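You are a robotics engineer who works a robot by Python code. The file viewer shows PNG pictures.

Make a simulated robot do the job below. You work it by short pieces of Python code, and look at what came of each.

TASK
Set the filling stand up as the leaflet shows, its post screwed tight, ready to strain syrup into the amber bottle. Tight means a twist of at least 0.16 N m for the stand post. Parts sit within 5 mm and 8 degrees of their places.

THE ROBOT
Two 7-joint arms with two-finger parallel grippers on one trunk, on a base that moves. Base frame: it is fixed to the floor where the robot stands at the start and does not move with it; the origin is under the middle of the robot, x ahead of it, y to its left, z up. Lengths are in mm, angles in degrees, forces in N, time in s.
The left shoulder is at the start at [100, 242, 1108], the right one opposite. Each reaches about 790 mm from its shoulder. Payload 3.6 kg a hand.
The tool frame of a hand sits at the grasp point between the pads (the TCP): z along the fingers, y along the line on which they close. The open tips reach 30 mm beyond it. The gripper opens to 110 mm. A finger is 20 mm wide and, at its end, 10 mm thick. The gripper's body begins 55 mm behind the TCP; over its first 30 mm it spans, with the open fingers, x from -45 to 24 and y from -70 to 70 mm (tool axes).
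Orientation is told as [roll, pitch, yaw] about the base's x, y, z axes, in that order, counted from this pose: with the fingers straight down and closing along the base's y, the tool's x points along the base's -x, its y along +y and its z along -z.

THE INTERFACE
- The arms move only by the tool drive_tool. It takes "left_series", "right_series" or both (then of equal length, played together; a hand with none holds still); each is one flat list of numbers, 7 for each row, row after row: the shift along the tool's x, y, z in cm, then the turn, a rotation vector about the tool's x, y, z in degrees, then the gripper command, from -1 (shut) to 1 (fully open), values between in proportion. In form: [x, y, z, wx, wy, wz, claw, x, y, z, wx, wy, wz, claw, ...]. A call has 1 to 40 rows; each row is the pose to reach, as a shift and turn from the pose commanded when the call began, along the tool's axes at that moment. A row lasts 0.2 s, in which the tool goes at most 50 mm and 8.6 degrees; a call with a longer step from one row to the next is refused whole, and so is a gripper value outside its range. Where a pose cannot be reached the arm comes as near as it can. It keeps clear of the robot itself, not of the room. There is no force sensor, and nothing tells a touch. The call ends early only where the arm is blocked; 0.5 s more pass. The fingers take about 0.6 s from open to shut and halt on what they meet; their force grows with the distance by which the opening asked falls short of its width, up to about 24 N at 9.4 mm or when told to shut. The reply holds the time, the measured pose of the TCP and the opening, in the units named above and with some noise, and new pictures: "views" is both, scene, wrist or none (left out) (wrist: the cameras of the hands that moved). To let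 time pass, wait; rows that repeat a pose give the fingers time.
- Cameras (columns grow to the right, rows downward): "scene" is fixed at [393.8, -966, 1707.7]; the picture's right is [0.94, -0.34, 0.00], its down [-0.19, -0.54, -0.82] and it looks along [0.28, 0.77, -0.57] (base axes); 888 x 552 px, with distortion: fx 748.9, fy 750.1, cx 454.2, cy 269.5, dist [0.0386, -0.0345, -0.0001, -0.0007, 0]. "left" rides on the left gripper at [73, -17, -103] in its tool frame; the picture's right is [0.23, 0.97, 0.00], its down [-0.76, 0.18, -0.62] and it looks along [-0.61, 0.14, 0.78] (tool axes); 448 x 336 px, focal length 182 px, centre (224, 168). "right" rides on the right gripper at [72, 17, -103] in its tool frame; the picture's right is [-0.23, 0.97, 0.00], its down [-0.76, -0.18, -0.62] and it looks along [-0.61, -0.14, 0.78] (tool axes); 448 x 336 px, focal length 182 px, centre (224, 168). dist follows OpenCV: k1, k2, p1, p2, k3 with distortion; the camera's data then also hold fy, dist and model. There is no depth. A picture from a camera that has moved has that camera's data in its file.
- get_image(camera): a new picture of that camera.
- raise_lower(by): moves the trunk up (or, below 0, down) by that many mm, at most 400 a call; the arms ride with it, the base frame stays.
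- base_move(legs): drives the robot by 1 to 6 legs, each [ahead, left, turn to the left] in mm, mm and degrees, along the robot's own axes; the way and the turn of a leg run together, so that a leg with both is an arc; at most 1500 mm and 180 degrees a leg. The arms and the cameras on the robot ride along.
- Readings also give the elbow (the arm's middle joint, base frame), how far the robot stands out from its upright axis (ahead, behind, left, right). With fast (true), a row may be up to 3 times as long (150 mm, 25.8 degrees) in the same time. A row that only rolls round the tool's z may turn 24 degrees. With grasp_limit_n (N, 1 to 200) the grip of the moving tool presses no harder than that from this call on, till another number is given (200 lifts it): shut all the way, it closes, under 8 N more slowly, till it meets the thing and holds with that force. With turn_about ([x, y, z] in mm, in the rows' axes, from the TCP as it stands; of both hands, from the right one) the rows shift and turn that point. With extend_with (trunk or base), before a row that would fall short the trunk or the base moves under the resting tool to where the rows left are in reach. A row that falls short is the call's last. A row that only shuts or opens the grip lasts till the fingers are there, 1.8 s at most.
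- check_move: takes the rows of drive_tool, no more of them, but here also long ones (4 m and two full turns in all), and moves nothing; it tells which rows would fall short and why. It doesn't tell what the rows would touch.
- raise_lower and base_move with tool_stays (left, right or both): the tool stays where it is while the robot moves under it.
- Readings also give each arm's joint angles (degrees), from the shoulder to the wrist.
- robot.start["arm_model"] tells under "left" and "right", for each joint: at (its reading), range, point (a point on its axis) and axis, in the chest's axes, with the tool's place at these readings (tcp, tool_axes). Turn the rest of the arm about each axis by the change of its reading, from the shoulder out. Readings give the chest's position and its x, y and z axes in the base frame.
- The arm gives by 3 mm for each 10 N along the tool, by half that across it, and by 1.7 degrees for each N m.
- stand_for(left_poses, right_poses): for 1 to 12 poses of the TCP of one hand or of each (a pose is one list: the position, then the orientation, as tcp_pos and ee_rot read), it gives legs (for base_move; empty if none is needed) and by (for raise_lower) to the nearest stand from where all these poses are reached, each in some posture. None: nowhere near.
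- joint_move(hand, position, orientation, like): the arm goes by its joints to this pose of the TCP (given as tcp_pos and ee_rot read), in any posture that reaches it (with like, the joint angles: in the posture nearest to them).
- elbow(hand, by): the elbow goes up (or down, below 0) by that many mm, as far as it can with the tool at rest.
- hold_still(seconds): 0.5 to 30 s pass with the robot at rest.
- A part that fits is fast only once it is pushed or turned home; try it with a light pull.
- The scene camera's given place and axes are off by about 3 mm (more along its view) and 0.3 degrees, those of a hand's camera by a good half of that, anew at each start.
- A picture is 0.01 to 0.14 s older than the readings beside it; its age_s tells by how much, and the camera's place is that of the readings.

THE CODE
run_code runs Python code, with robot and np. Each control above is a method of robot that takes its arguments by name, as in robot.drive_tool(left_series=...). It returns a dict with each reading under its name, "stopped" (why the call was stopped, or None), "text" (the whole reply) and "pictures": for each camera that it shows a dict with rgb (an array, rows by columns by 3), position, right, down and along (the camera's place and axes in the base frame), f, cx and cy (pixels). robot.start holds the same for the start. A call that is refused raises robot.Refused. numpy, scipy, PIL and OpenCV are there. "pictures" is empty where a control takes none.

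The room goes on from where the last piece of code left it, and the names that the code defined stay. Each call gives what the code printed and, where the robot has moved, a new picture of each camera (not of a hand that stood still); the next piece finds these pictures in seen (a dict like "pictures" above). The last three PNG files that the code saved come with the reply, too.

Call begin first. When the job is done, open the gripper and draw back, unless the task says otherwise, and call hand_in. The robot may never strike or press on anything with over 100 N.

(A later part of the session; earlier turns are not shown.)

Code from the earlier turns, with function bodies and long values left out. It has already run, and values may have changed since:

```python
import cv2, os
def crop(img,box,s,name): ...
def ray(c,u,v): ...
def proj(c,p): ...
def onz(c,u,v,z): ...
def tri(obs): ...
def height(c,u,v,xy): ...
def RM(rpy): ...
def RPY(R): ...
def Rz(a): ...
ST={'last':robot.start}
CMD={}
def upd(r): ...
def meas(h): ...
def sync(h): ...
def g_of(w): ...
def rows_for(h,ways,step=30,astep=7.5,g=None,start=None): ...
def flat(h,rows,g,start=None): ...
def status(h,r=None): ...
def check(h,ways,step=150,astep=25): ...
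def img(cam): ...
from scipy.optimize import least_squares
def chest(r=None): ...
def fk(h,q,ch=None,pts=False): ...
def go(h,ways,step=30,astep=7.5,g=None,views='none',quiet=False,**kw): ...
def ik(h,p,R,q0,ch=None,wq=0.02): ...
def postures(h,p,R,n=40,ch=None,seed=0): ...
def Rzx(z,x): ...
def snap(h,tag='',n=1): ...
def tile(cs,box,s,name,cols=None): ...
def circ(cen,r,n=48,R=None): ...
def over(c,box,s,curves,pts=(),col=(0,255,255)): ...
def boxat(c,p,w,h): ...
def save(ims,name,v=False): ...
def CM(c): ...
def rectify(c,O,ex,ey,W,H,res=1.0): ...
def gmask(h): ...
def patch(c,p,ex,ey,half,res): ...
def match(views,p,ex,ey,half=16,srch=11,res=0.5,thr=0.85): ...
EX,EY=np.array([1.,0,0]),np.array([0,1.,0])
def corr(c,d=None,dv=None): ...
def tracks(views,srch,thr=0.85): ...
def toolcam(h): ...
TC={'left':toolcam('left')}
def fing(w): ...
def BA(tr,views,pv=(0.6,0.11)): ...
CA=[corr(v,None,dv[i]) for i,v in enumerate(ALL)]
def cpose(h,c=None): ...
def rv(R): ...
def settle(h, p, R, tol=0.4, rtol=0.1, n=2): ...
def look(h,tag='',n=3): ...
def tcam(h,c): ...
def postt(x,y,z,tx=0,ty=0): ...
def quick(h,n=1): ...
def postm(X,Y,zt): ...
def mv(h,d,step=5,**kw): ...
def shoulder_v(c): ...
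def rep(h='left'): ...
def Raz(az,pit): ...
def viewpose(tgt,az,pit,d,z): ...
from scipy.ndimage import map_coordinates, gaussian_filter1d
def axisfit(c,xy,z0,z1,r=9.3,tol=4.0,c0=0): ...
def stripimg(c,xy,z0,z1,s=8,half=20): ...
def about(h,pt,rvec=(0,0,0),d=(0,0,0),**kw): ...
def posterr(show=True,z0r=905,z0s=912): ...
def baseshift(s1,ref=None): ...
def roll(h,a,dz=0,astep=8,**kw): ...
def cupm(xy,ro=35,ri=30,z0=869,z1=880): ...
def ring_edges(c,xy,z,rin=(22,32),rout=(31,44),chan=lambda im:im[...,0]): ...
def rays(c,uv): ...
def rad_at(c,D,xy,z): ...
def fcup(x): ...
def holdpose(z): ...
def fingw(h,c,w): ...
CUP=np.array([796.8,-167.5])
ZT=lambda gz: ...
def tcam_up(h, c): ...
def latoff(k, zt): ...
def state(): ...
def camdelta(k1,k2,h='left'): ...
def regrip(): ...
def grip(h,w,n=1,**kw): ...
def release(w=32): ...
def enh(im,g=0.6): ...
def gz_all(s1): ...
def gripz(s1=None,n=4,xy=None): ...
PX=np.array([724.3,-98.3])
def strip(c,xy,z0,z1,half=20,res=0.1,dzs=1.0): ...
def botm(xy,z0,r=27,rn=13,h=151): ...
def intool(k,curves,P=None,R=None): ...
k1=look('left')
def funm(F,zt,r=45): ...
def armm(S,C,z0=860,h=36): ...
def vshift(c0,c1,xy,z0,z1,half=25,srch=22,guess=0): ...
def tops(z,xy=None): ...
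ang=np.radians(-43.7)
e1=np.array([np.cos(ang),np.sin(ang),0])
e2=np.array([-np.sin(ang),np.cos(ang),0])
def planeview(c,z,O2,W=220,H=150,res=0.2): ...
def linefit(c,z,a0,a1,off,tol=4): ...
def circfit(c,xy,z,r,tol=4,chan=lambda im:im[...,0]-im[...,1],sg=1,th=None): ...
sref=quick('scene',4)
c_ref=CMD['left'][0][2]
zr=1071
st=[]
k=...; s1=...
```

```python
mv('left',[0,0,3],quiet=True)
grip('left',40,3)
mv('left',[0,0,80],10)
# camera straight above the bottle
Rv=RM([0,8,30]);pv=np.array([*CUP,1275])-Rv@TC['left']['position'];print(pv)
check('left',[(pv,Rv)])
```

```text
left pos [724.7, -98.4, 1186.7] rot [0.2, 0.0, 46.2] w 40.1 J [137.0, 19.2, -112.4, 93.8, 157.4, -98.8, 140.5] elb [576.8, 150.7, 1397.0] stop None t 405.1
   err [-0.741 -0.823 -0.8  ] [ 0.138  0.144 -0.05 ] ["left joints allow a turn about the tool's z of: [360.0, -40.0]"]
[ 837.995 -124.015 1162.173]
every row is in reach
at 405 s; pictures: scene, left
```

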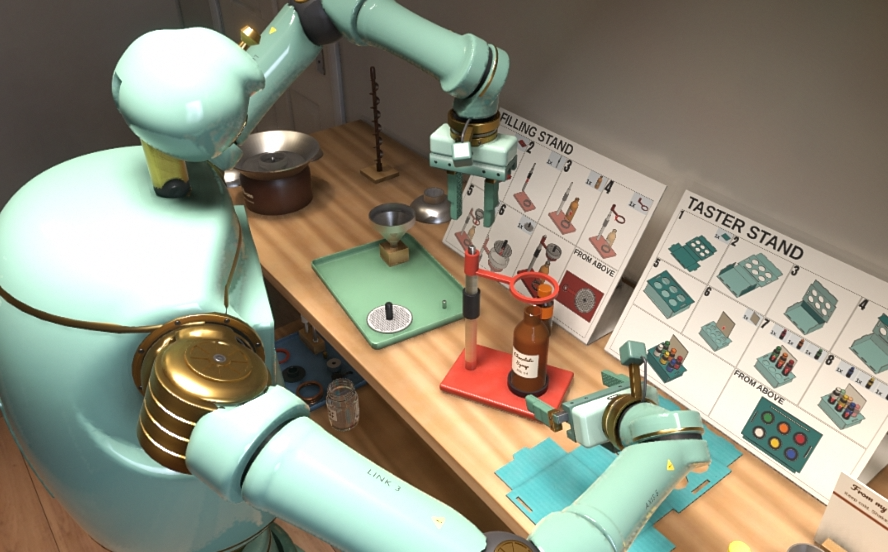

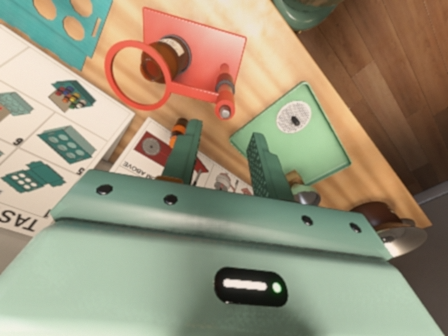

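```python
r=go('left',[(pv+[0,0,20],Rv),(pv,Rv)],step=20)
kt=look('left',n=4);st_=look('scene',n=4);print(kt['position'])
save([planeview(kt,1070,PX)],'a.png')
print('ring',circfit(kt,CUP,1069,36,sg=0),circfit(kt,CUP,1067,30,sg=0))
im=rectify(kt,np.array([*CUP,1023])+[-50,50,0],EX,-EY,100,100,0.125)
im=np.ascontiguousarray(im);cv2.circle(im,(400,400),int(13.3*8),(0,255,255));save([im],'b.png')
```

```text
left pos [838.1, -125.2, 1161.6] rot [-0.2, 8.0, 30.0] w 40.1 J [112.7, 4.5, -92.9, 49.0, 155.0, -125.6, 120.5] elb [642.0, 69.1, 1296.8] stop None t 407.1
   err [ 0.105 -1.185 -0.573] [-0.172 -0.099  0.028] ["left joints allow a turn about the tool's z of: [320.0, -60.0]"]
[ 798.851 -168.59  1273.969]
ring (array([ 795.913, -167.589,   35.895]), 0.47) (array([ 796.165, -167.665,   29.022]), 0.32)
at 408 s; pictures: scene, left, a.png, b.png
```

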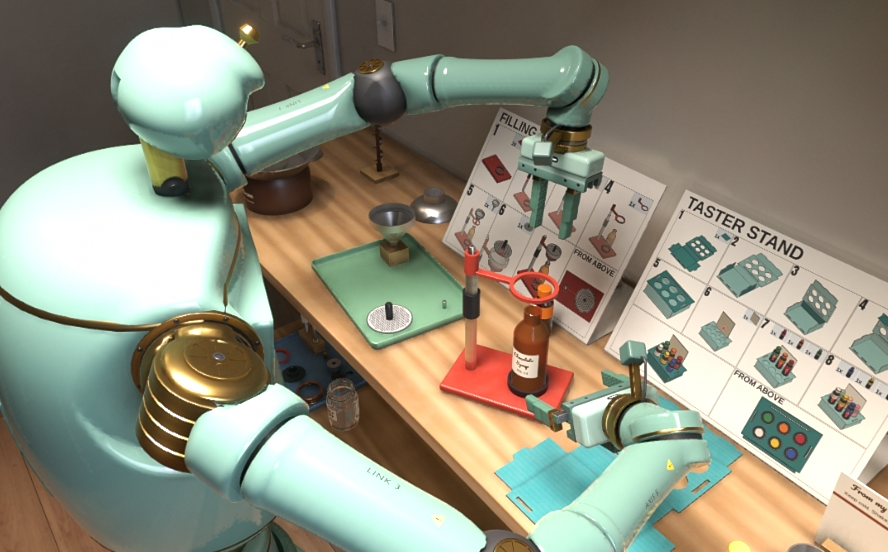

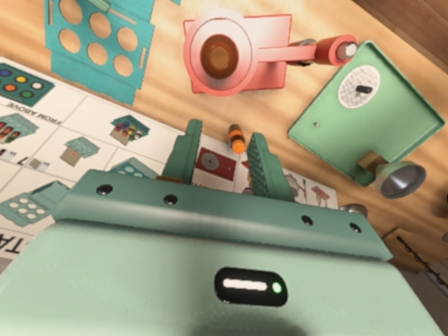

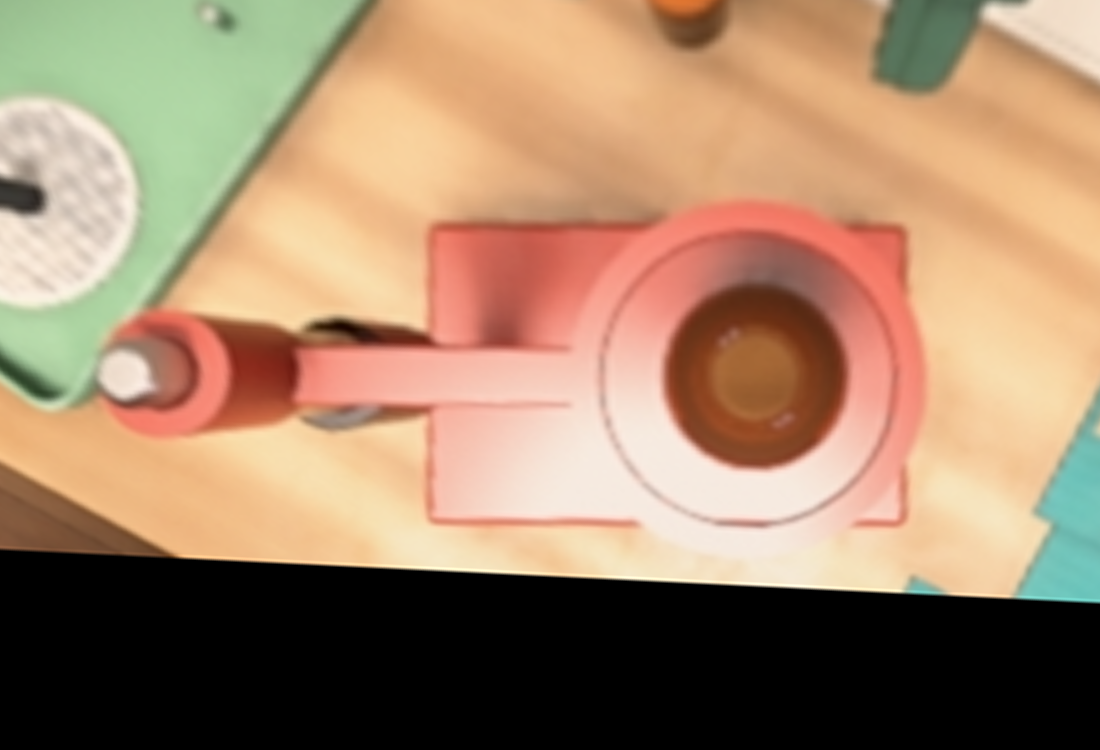

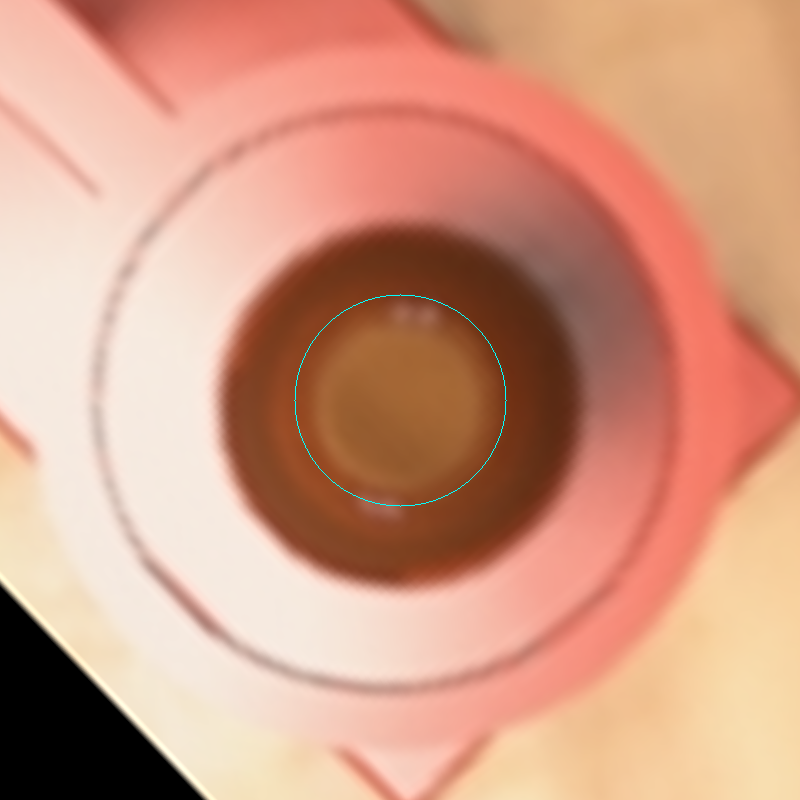

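```python
FN=np.array([698.,273.])
go('left',[([830,-100,1190],RM([0,0,25])),([760,100,1190],RM([0,0,10])),([*FN,1120],RM([0,0,-60]))],step=30,g=1.0,quiet=True)
go('left',[([*FN,1060],RM([0,0,-60]))],step=20,quiet=True)
f1=look('left',n=4)
go('left',[([*FN,1060],RM([0,0,20]))],step=20)
f2=look('left',n=4);sf=look('scene',n=5)
def funm(F,zt,r=45.5): return [circ([*F,zt],r),circ([*F,zt-13],r)]
save([over(v,boxat(v,[*FN,950],110,110),5,funm(FN,963)) for v in (f1,f2)]+[over(sf,boxat(sf,[*FN,935],69,69),8,funm(FN,963))[:550]],'a.png')
```

```text
left pos [698.6, 271.8, 1057.5] rot [-0.1, -0.1, 20.2] w 110.3 J [89.2, 78.2, -73.6, 104.8, 132.8, -122.1, 88.6] elb [430.1, 371.0, 1205.5] stop None t 416.8
   err [ 0.6 -1.2 -2.5] [-0.06  -0.128  0.2  ] ["left joints allow a turn about the tool's z of: [290.0, -80.0]"]
at 418 s; pictures: scene, left, a.png
```

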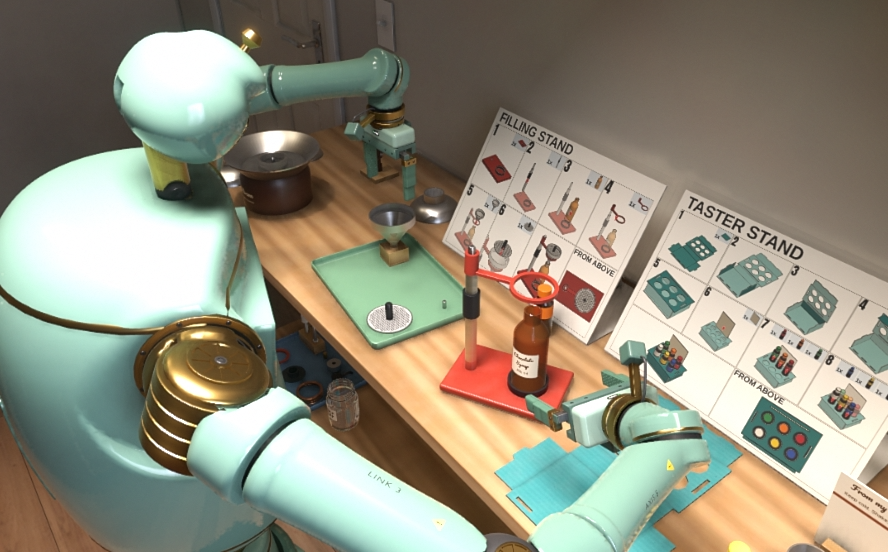

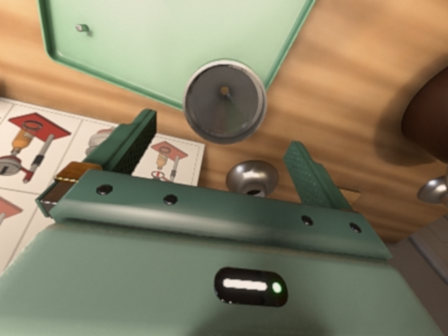

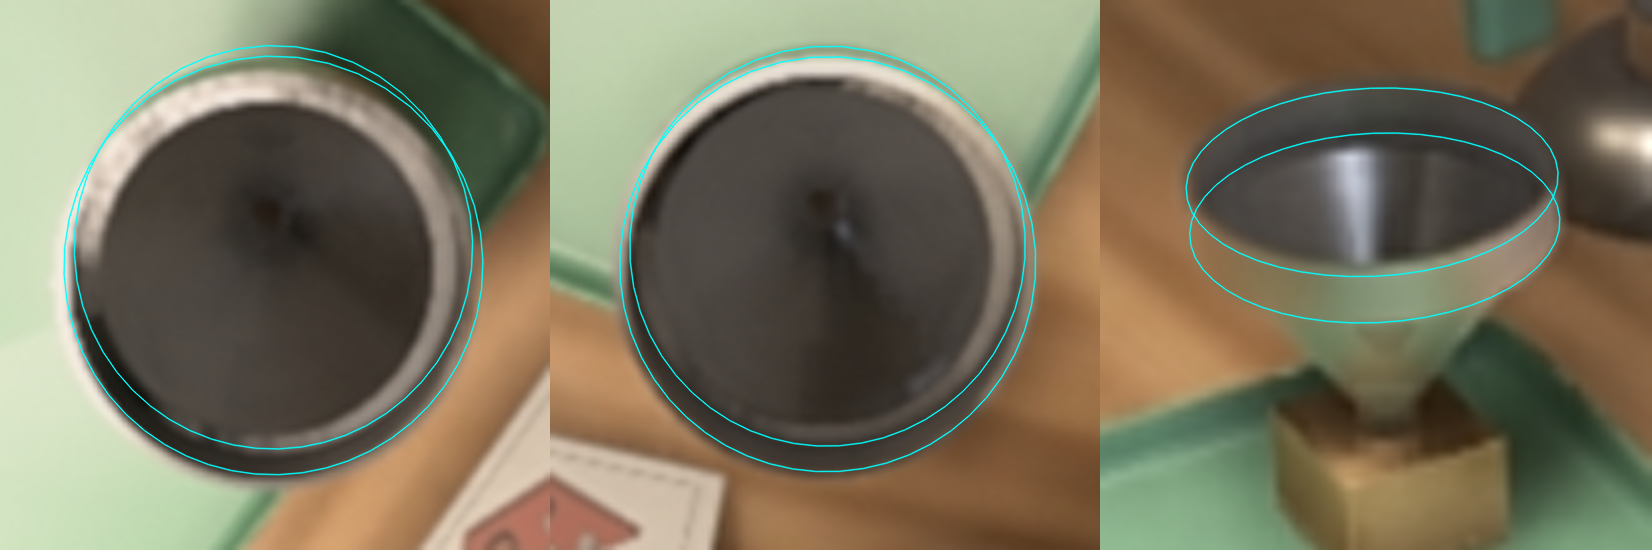

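```python
FN=np.array([697.1,271.3]);Rf=RM([0,0,20])
go('left',[([*(FN+[0,1]),1005],Rf)],step=12,quiet=True)
k=look('left');zg=(k['P'][2]+meas('left')[0][2])/2;print(k['P'],meas('left')[0])
def funm(F,zt,r=45.5): return [circ([*F,zt],r),circ([*F,zt-13],r),circ([*F,zt-68],5)]
i1=over(tcam('left',k),(140,60,310,200),4,intool(k,funm(FN,966),np.array([*FN,zg]),Rf))
go('left',[([*(FN+[0,1]),981],Rf)],step=6)
k=look('left');zg=(k['P'][2]+meas('left')[0][2])/2;print(k['P'],meas('left')[0])
FT_=intool(k,funm(FN,966),np.array([*FN,zg]),Rf)
i2=over(tcam('left',k),(140,60,310,200),4,FT_)
save([i1,i2],'a.png')
```

```text
[ 698.752  272.966 1004.49 ] [ 697.3  271.2 1004.4]
left pos [697.9, 271.4, 980.1] rot [-0.1, 0.0, 20.1] w 110.3 J [78.3, 78.4, -75.5, 105.2, 118.6, -105.2, 79.3] elb [425.9, 374.3, 1184.8] stop None t 420.7
   err [ 0.8 -0.9 -0.9] [-0.094 -0.034  0.1  ] ["left joints allow a turn about the tool's z of: [250.0, -90.0]"]
[697.024 271.55  980.188] [697.7 271.3 980.4]
at 421 s; pictures: scene, left, a.png
```

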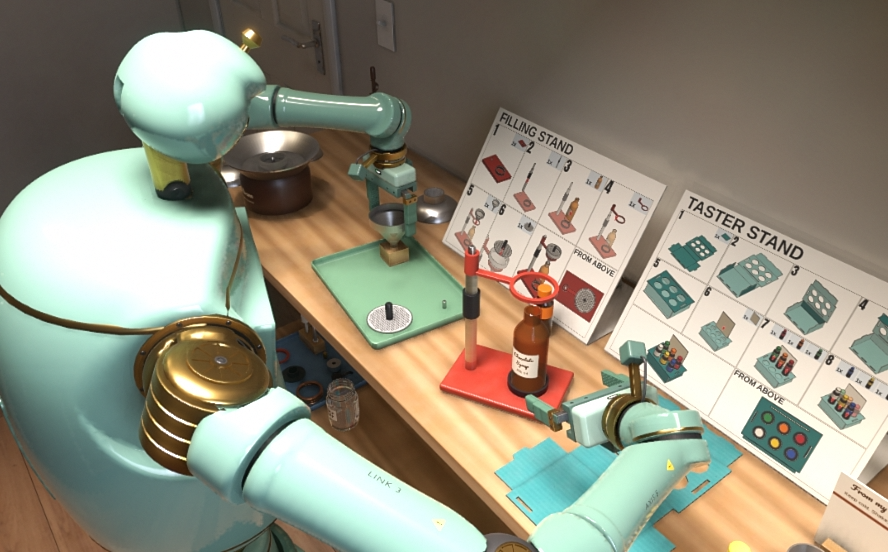

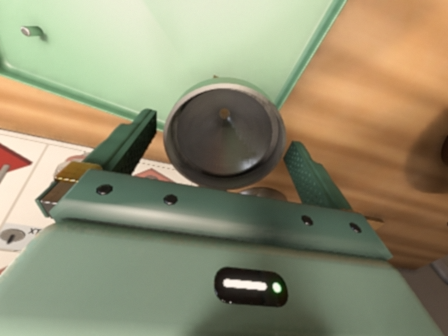

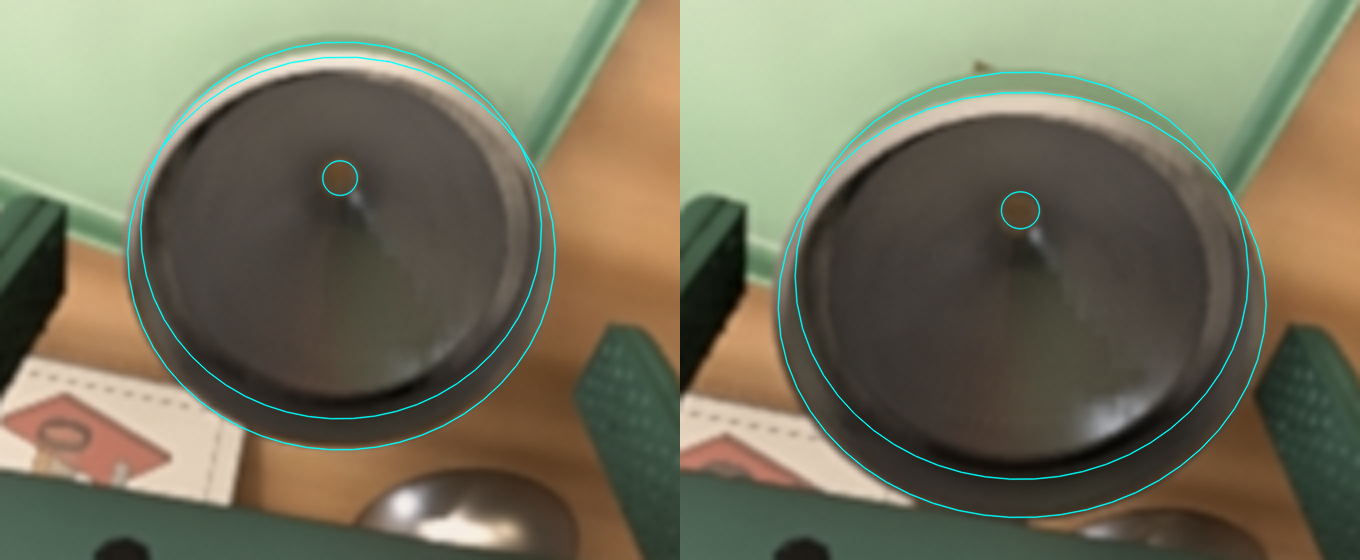

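```python
mv('left',[0,-0.4,-3],quiet=True)
print(grip('left',70,1,grasp_limit_n=5),grip('left',0,1,grasp_limit_n=5),grip('left',0,2,grasp_limit_n=16))
k0=look('left');zg=(k0['P'][2]+meas('left')[0][2])/2;ZF=zg;print(zg)
FT_=intool(k0,funm(FN,966),np.array([*FN,zg]),Rf)
for i in range(7):
    mv('left',[0,0,5],2.5,quiet=True);k=quick('left');er=(k['P']+meas('left')[0])/2-CMD['left'][0]
    print(CMD['left'][0][2],er,ST['last']['left_width'])
    if er[2]<-4: break
k=look('left');s1=look('scene',n=4)
save([over(tcam('left',x),(140,60,310,200),4,FT_) for x in (k0,k)],'a.png')
save([stripimg(s1,FN,850,1030,4,55)],'b.png')
```

```text
89.9 89.9 89.5
976.8126836897982
983.0 [-0.632  0.795 -1.463] 89.5
988.0 [ 0.655  0.045 -1.691] 89.5
993.0 [ 1.107 -0.933 -1.061] 89.5
998.0 [ 0.424 -0.96  -1.461] 89.5
1003.0 [ 0.381 -0.679 -3.194] 89.5
1008.0 [ 0.335 -0.131 -2.113] 89.5
1013.0 [-0.889  0.842 -2.958] 89.5
at 432 s; pictures: scene, left, a.png, b.png
```

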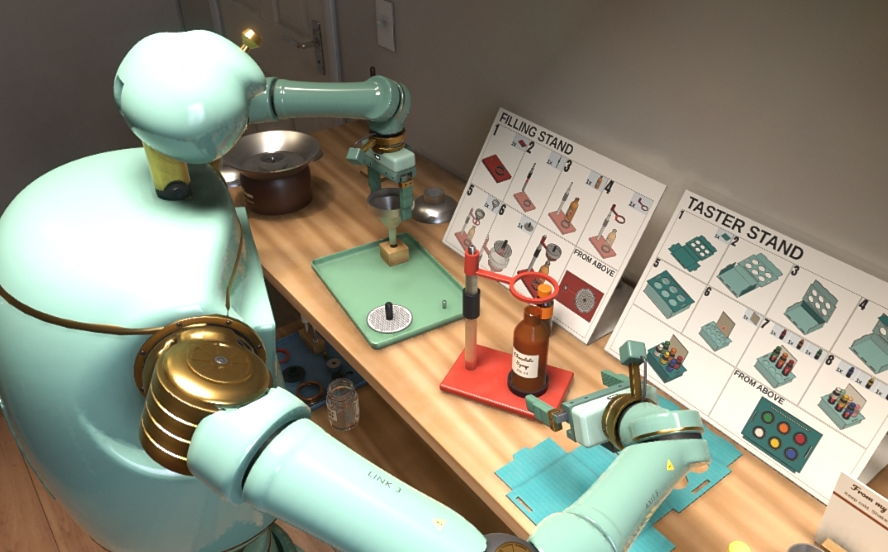

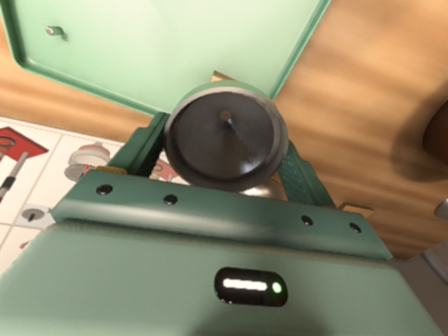

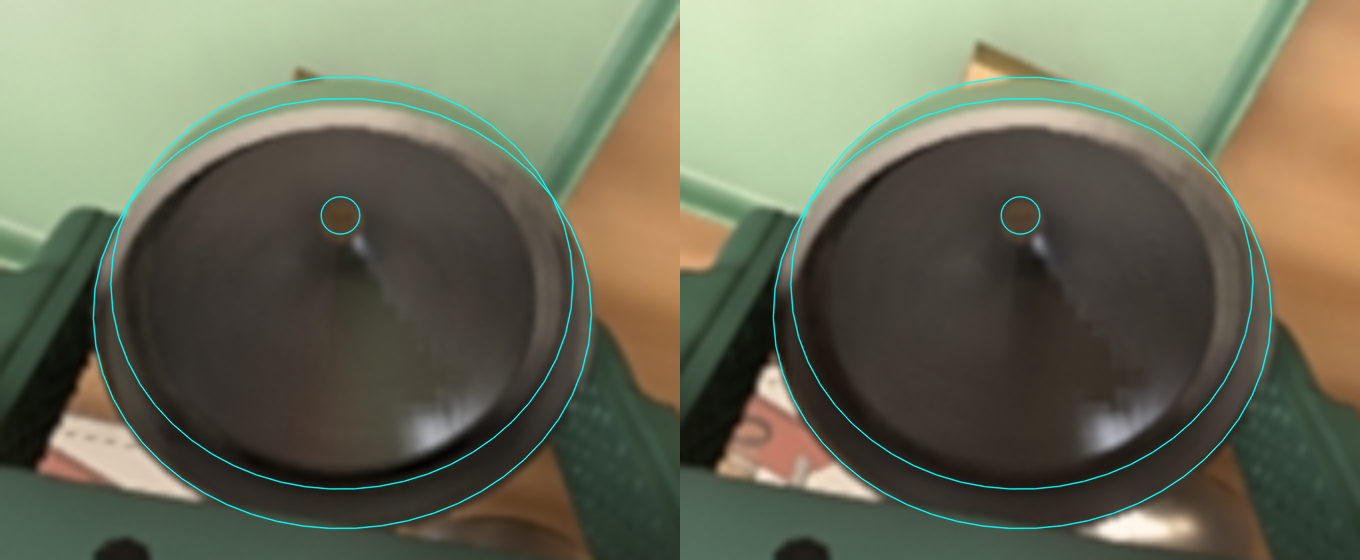

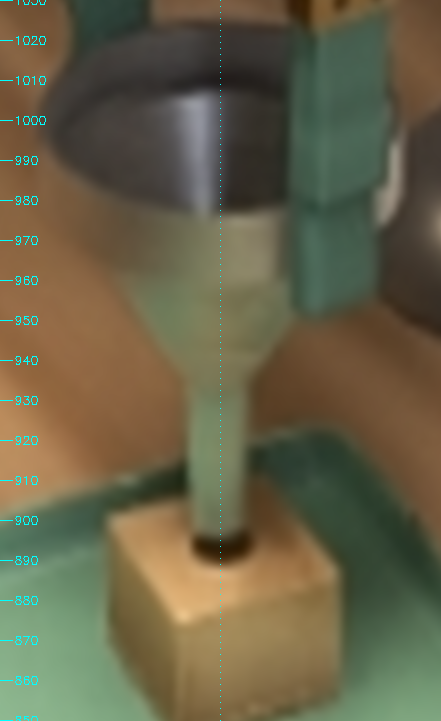

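```python
RING=np.array([796.3,-167.7]);Rq=RM([0,0,-10])
ways=[([*FN,1100],Rf),([750,150,1205],RM([0,0,10])),([812,-60,1205],RM([0,0,0])),([*RING,1205],Rq)]
r=check('left',ways)
if 'every row is in reach' in r['text']:
    r=go('left',ways,step=20,astep=6)
    k=look('left');s1=look('scene',n=4)
    save([stripimg(s1,RING,990,1230,4,60)],'a.png')
```

```text
every row is in reach
left pos [796.3, -168.5, 1202.7] rot [-0.1, -0.1, -10.1] w 89.5 J [115.6, 2.6, -84.0, 60.8, 151.6, -132.2, 99.1] elb [638.4, 61.5, 1316.5] stop None t 438.5
   err [ 0.  -0.8 -2.3] [-0.116 -0.081 -0.1  ] ["left joints allow a turn about the tool's z of: [290.0, -90.0]"]
at 439 s; pictures: scene, left, a.png
```

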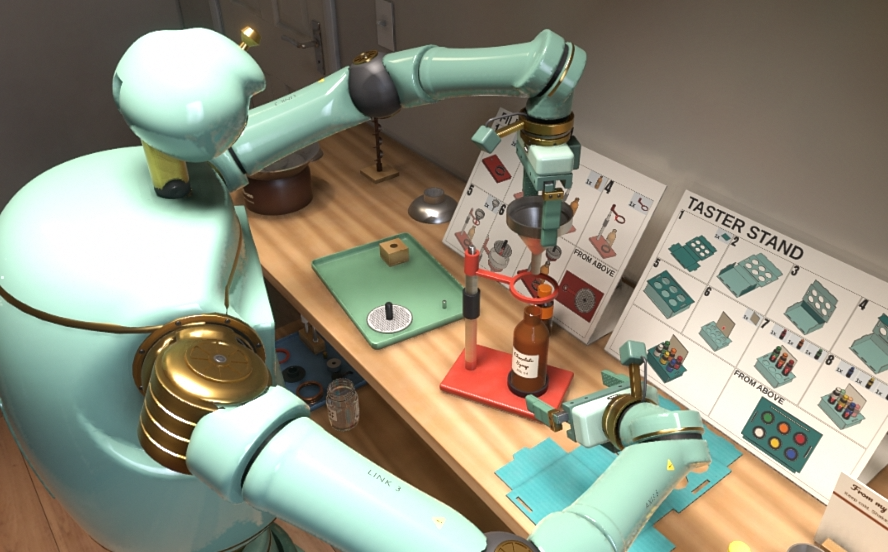

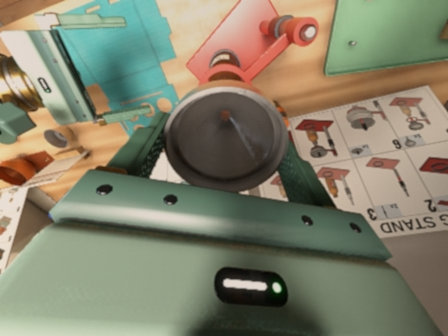

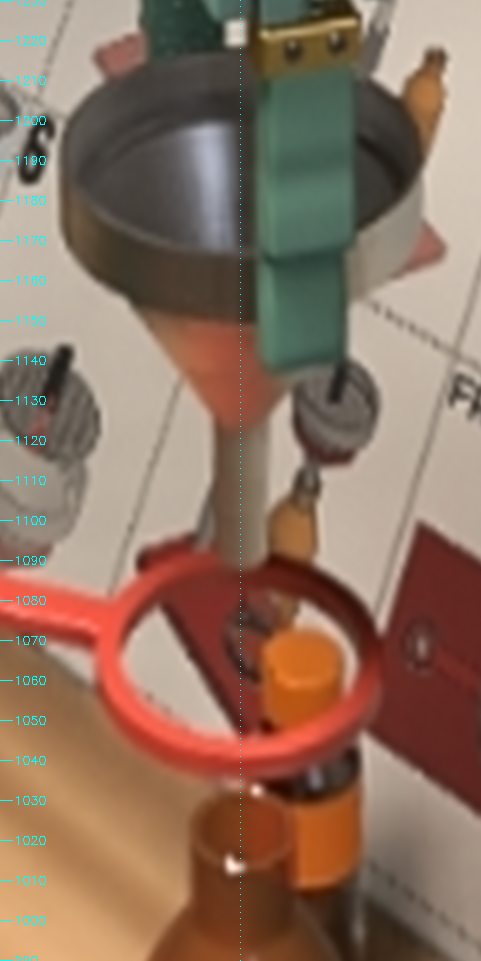

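```python
go('right',[([860,-330,1010],Raz(112,8))],step=15,quiet=True)
go('left',[([*(RING+[0.2,0.4]),1143],Rq)],step=8)
s1=look('scene',n=4);r1=look('right');k=look('left')
save([stripimg(s1,RING,990,1140,5,55),stripimg(r1,RING,990,1140,5,55)],'a.png')
```

```text
STOPPED None ['right hand out of reach, approached as far as the arm can: row 5 (row 5: the arm is stretched; short by 11.0 mm and 4.0 degrees)']
left pos [796.8, -169.3, 1140.1] rot [-0.1, 0.0, -10.1] w 89.5 J [108.3, 5.3, -84.2, 68.3, 141.8, -125.0, 98.0] elb [645.0, 71.1, 1277.1] stop None t 442.8
   err [ 0.3 -2.  -2.9] [-0.098  0.017 -0.1  ] ["left joints allow a turn about the tool's z of: [290.0, -100.0]"]
at 444 s; pictures: scene, right, left, a.png
```

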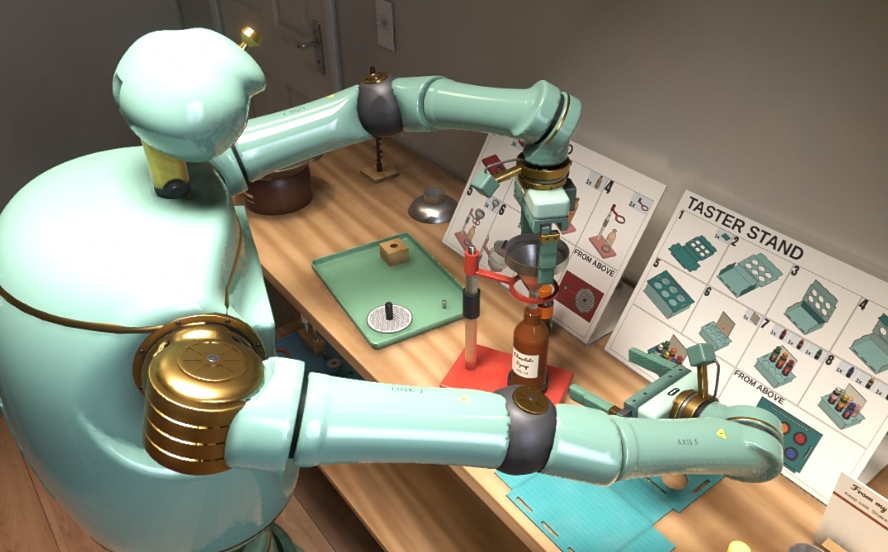

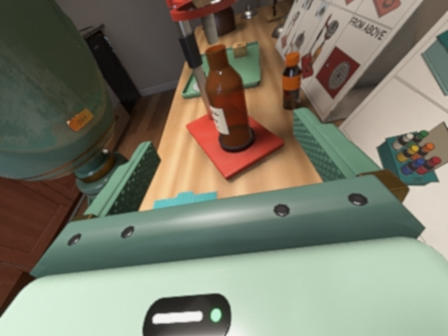

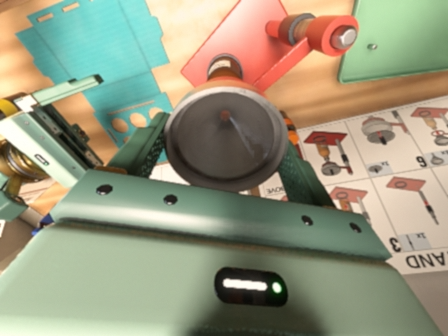

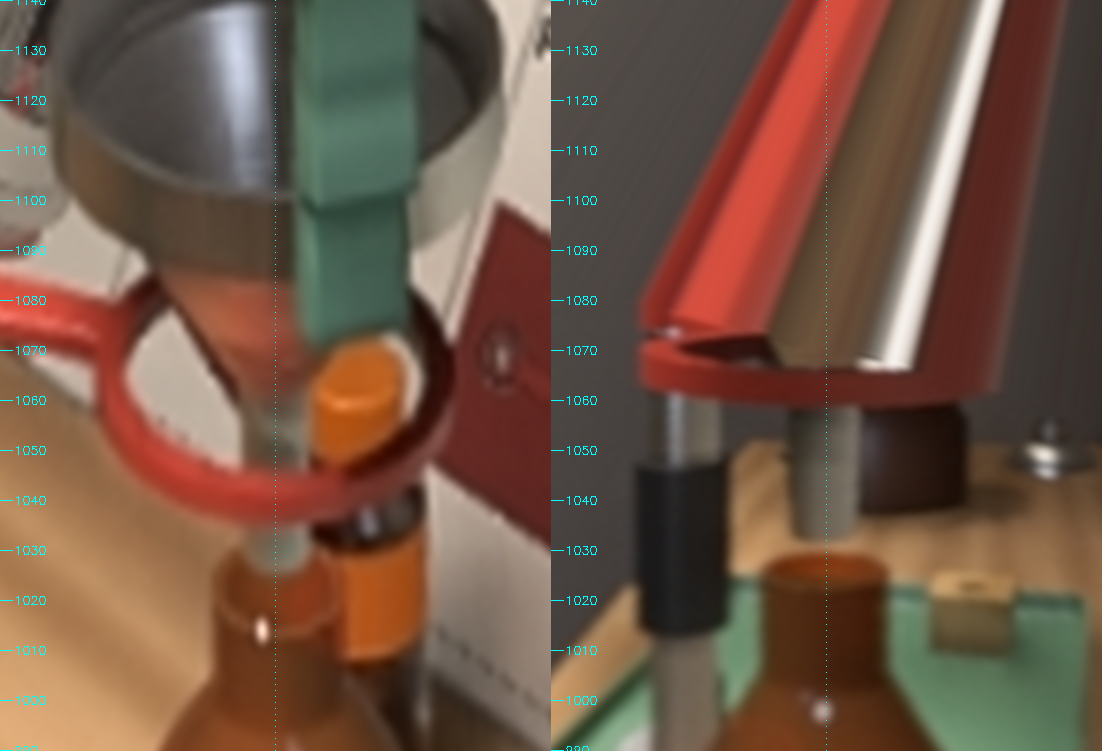

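```python
rref=r1
def ringz(r_):
    im,ls,zs,lat=strip({**rref,'rgb':r_['rgb']},RING,1052,1066,half=33,res=0.5,dzs=0.05)
    m=(ls>22)&(ls<30);g=(im[...,0]-im[...,1])[:,m].mean(1);d=np.clip(-gaussian_filter1d(g,10,order=1,mode='nearest'),0,None)**2
    return float((d*zs).sum()/d.sum())
print(ringz(r1))
mv('left',[0,0.5,-20],4,quiet=True)
for i in range(9):
    k=quick('left');r_=quick('right',2);er=(k['P']+meas('left')[0])/2-CMD['left'][0]
    print('cmd %.1f'%CMD['left'][0][2],er,'tcp z %.1f'%(er[2]+CMD['left'][0][2]),'ring z %.2f'%ringz(r_))
    if er[2]>0.5 or ringz(r_)<ringz(r1)-0.5: break
    mv('left',[0,0,-1.5],quiet=True)
s1=quick('scene',4);r_=quick('right',4)
save([stripimg(s1,RING,990,1140,5,55),stripimg(r_,RING,990,1140,5,55)],'a.png')
```

```text
1059.9636935050983
cmd 1123.0 [ 1.412 -1.312 -0.683] tcp z 1122.3 ring z 1059.88
cmd 1121.5 [ 0.69  -0.949 -1.266] tcp z 1120.2 ring z 1059.95
cmd 1120.0 [ 0.119 -0.189  0.207] tcp z 1120.2 ring z 1059.91
cmd 1118.5 [-0.194 -1.087 -0.787] tcp z 1117.7 ring z 1059.98
cmd 1117.0 [ 0.468 -1.029 -0.993] tcp z 1116.0 ring z 1060.06
cmd 1115.5 [ 0.178 -1.366 -0.37 ] tcp z 1115.1 ring z 1060.00
cmd 1114.0 [-1.822 -0.862 -1.256] tcp z 1112.7 ring z 1059.94
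cmd 1112.5 [-0.931 -1.135 -0.781] tcp z 1111.7 ring z 1059.92
cmd 1111.0 [ 0.828 -1.773 -0.892] tcp z 1110.1 ring z 1060.05
at 450 s; pictures: scene, left, a.png
```

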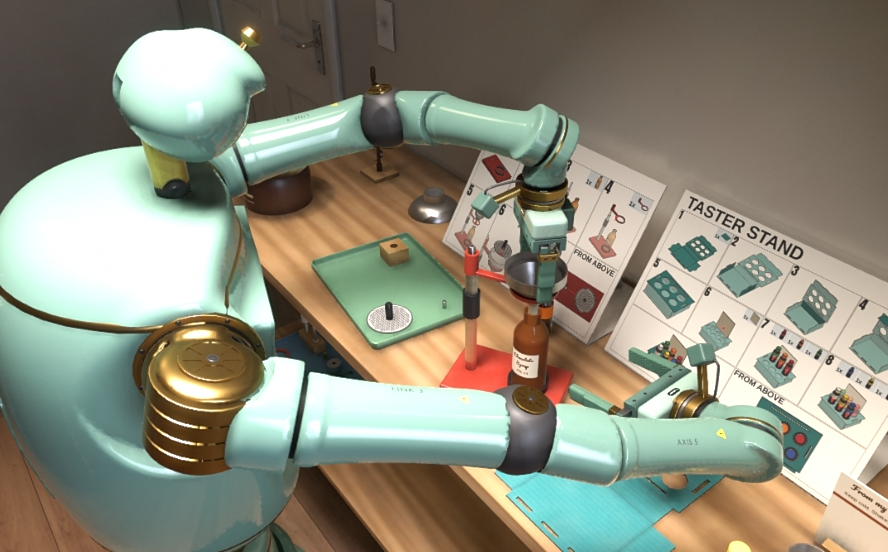

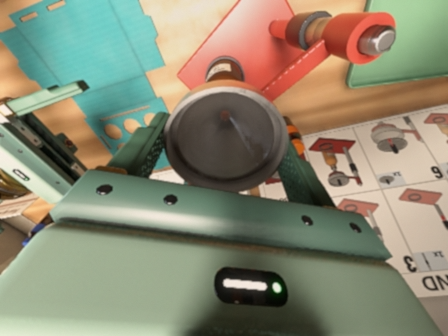

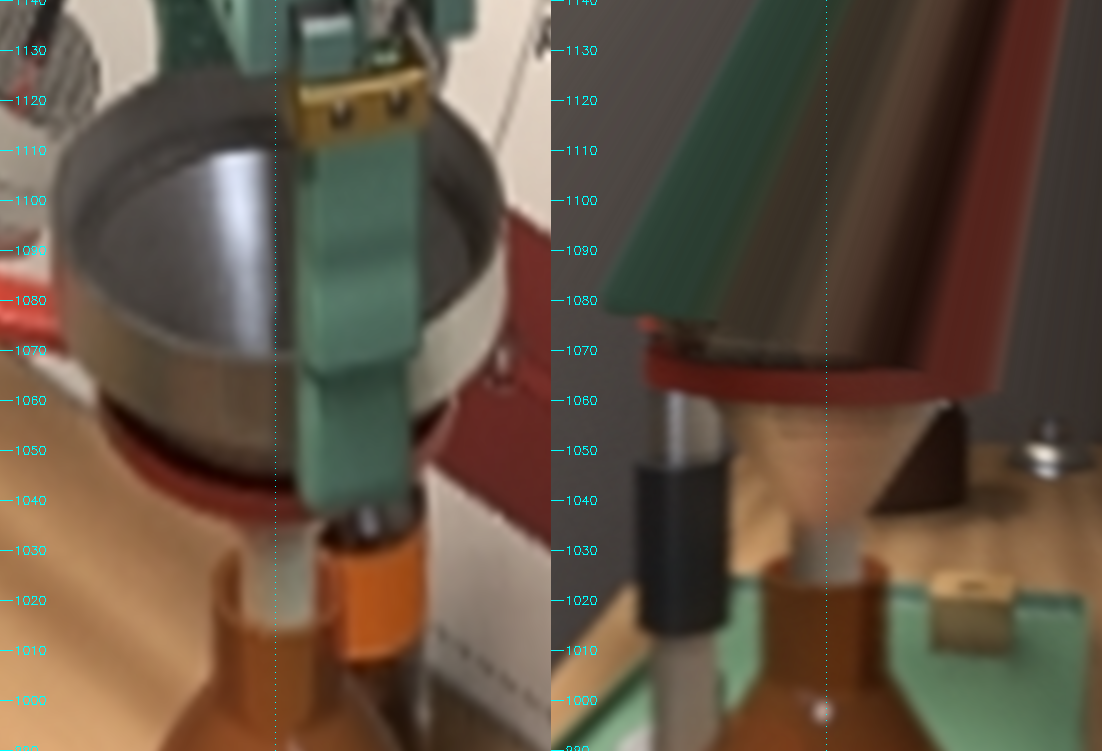

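```python
for i in range(5):
    mv('left',[0,0.15,-1],quiet=True)
    k=quick('left');r_=quick('right',3);er=(k['P']+meas('left')[0])/2-CMD['left'][0]
    print('cmd %.1f'%CMD['left'][0][2],er,'tcp z %.1f'%(er[2]+CMD['left'][0][2]),'ring z %.2f'%ringz(r_))
    if er[2]>0.6 or ringz(r_)<ringz(r1)-0.3: break
s1=quick('scene',4);r_=quick('right',4)
save([stripimg(s1,RING,990,1140,5,55),stripimg(r_,RING,990,1140,5,55)],'a.png')
```

```text
cmd 1108.5 [-0.041 -1.314  0.583] tcp z 1109.1 ring z 1059.56
at 451 s; pictures: scene, a.png
```

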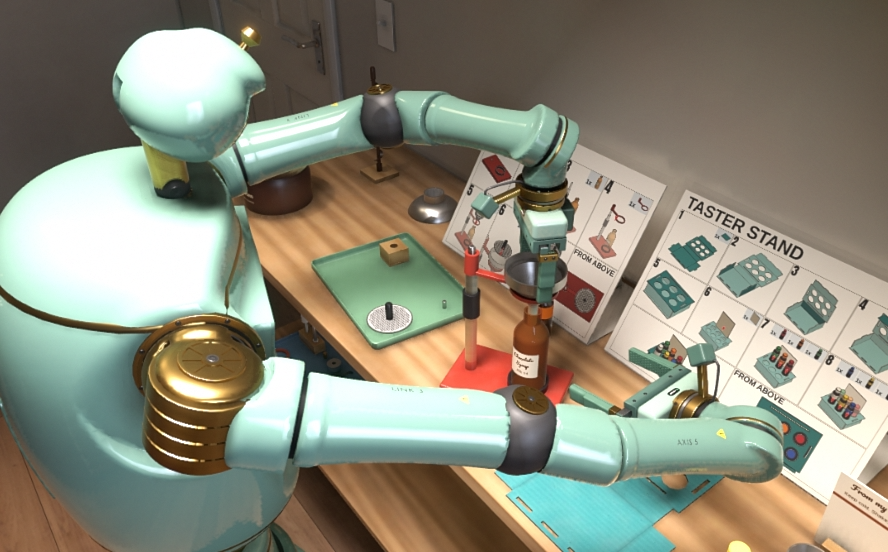

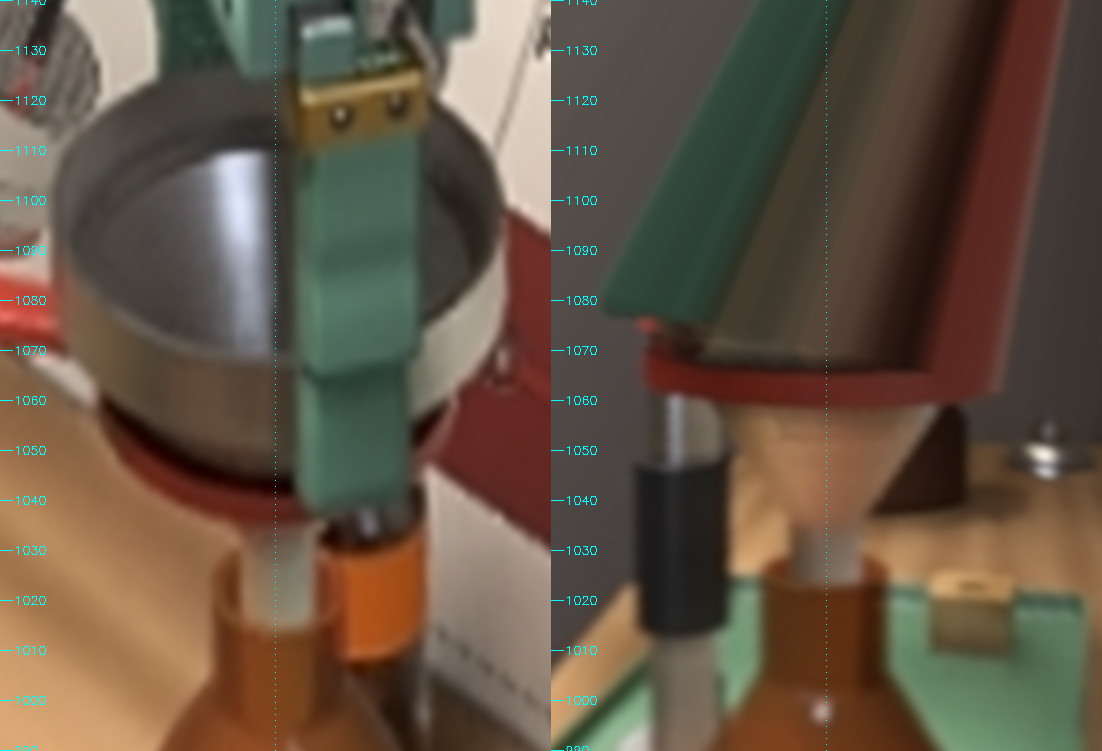

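```python
mv('left',[0,0,0.8],quiet=True)
grip('left',110,4)
mv('left',[0,0,25],5,quiet=True);mv('left',[0,0,55],15)
k=look('left');s1=look('scene',n=4);r_=look('right')
save([stripimg(s1,RING,990,1140,5,55),stripimg(r_,RING,990,1140,5,55),over(k,boxat(k,[*RING,1085],125,125),6,funm(RING,1098.5))[:750].repeat(1,0)[:750]][:2],'a.png')
save([over(k,boxat(k,[*RING,1085],125,125),6,funm(RING,1098.5))],'b.png')
```

```text
left pos [797.8, -166.9, 1189.0] rot [-0.1, -0.1, -10.2] w 109.7 J [113.6, 3.6, -83.5, 63.0, 149.0, -130.7, 99.0] elb [635.8, 63.7, 1306.2] stop None t 455.0
   err [ 1.3  -0.25 -0.3 ] [-0.116 -0.081 -0.2  ] ["left joints allow a turn about the tool's z of: [290.0, -90.0]"]
at 456 s; pictures: scene, left, a.png, b.png
```

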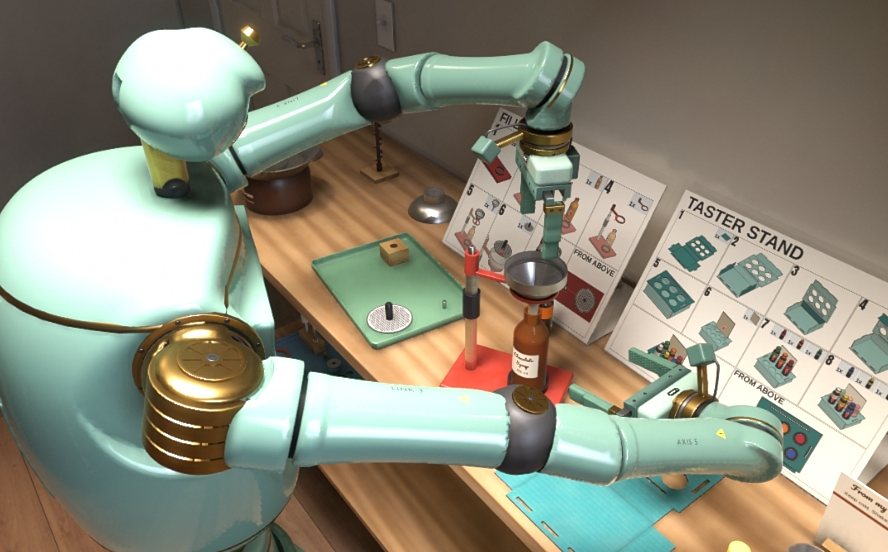

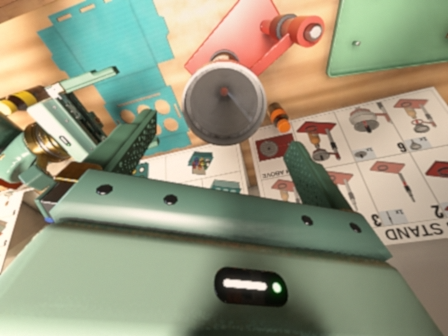

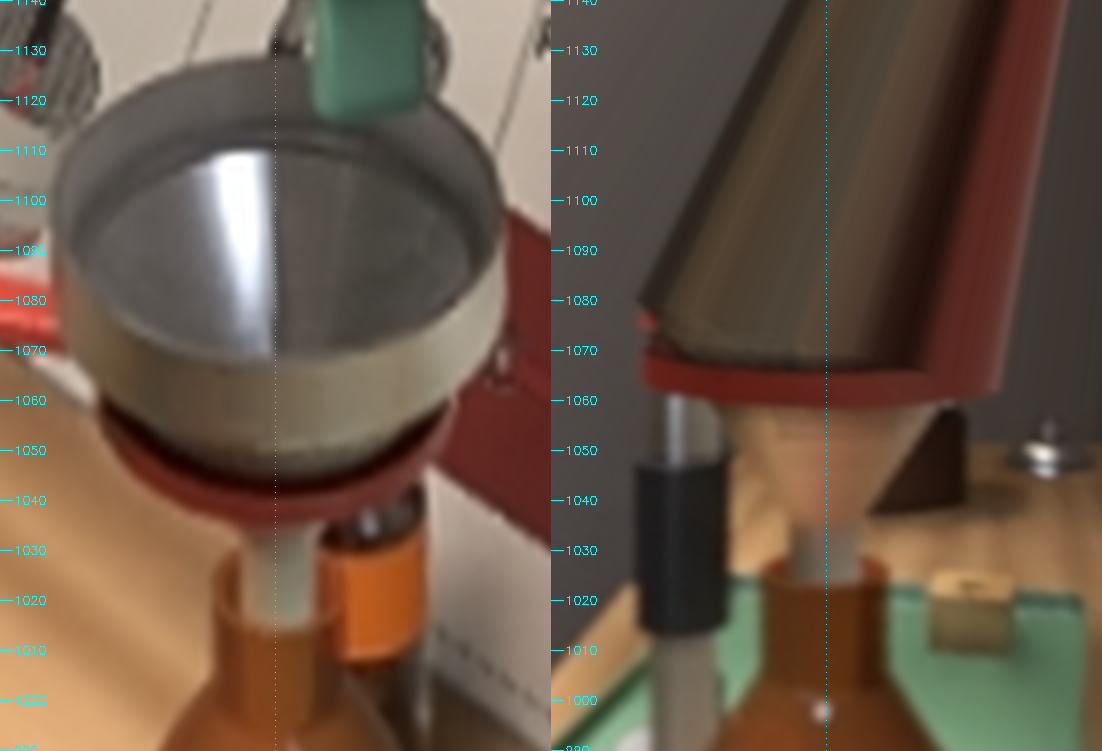

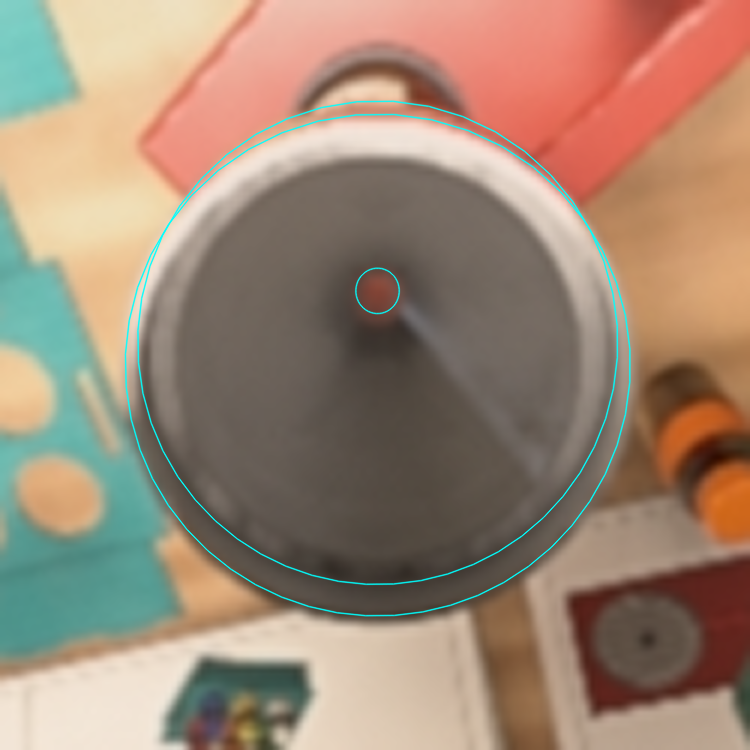

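```python
STN=np.array([637.,83.]);Rn=RM([0,0,10])
go('left',[([790,-50,1200],RM([0,0,0])),([700,85,1180],Rn),([*STN,1080],Rn),([*STN,985],Rn)],step=28,g=g_of(40))
n1=look('left',n=4);sn=look('scene',n=4)
def strm(S,z0=860,r=42): return [circ([*S,z0+2],r),circ([*S,z0+2],6),circ([*S,z0+36],6)]
save([over(n1,boxat(n1,[*STN,870],100,100),7,strm(STN)),over(sn,boxat(sn,[*STN,870],70,70),10,strm(STN))],'a.png')
for c_ in (n1,sn,CA[4],CA[7],k1): print(circfit(c_,STN,862,42,chan=lambda im:im[...,0]-im[...,1],sg=-1))
```

```text
left pos [637.7, 80.3, 982.5] rot [-0.2, -0.1, 10.0] w 39.7 J [91.4, 62.9, -92.2, 131.5, 115.8, -104.0, 111.1] elb [505.9, 336.9, 1191.6] stop None t 460.9
   err [ 0.7 -2.7 -2.5] [-0.18  -0.133 -0.   ] ["left joints allow a turn about the tool's z of: [310.0, -60.0]"]
(array([636.318,  84.26 ,  42.842]), 0.14)
(array([636.158,  85.96 ,  42.149]), 0.37)
(array([634.601,  84.197,  42.81 ]), 0.36)
(array([636.043,  82.603,  42.671]), 0.57)
(array([635.448,  80.707,  43.051]), 0.21)
at 462 s; pictures: scene, left, a.png
```

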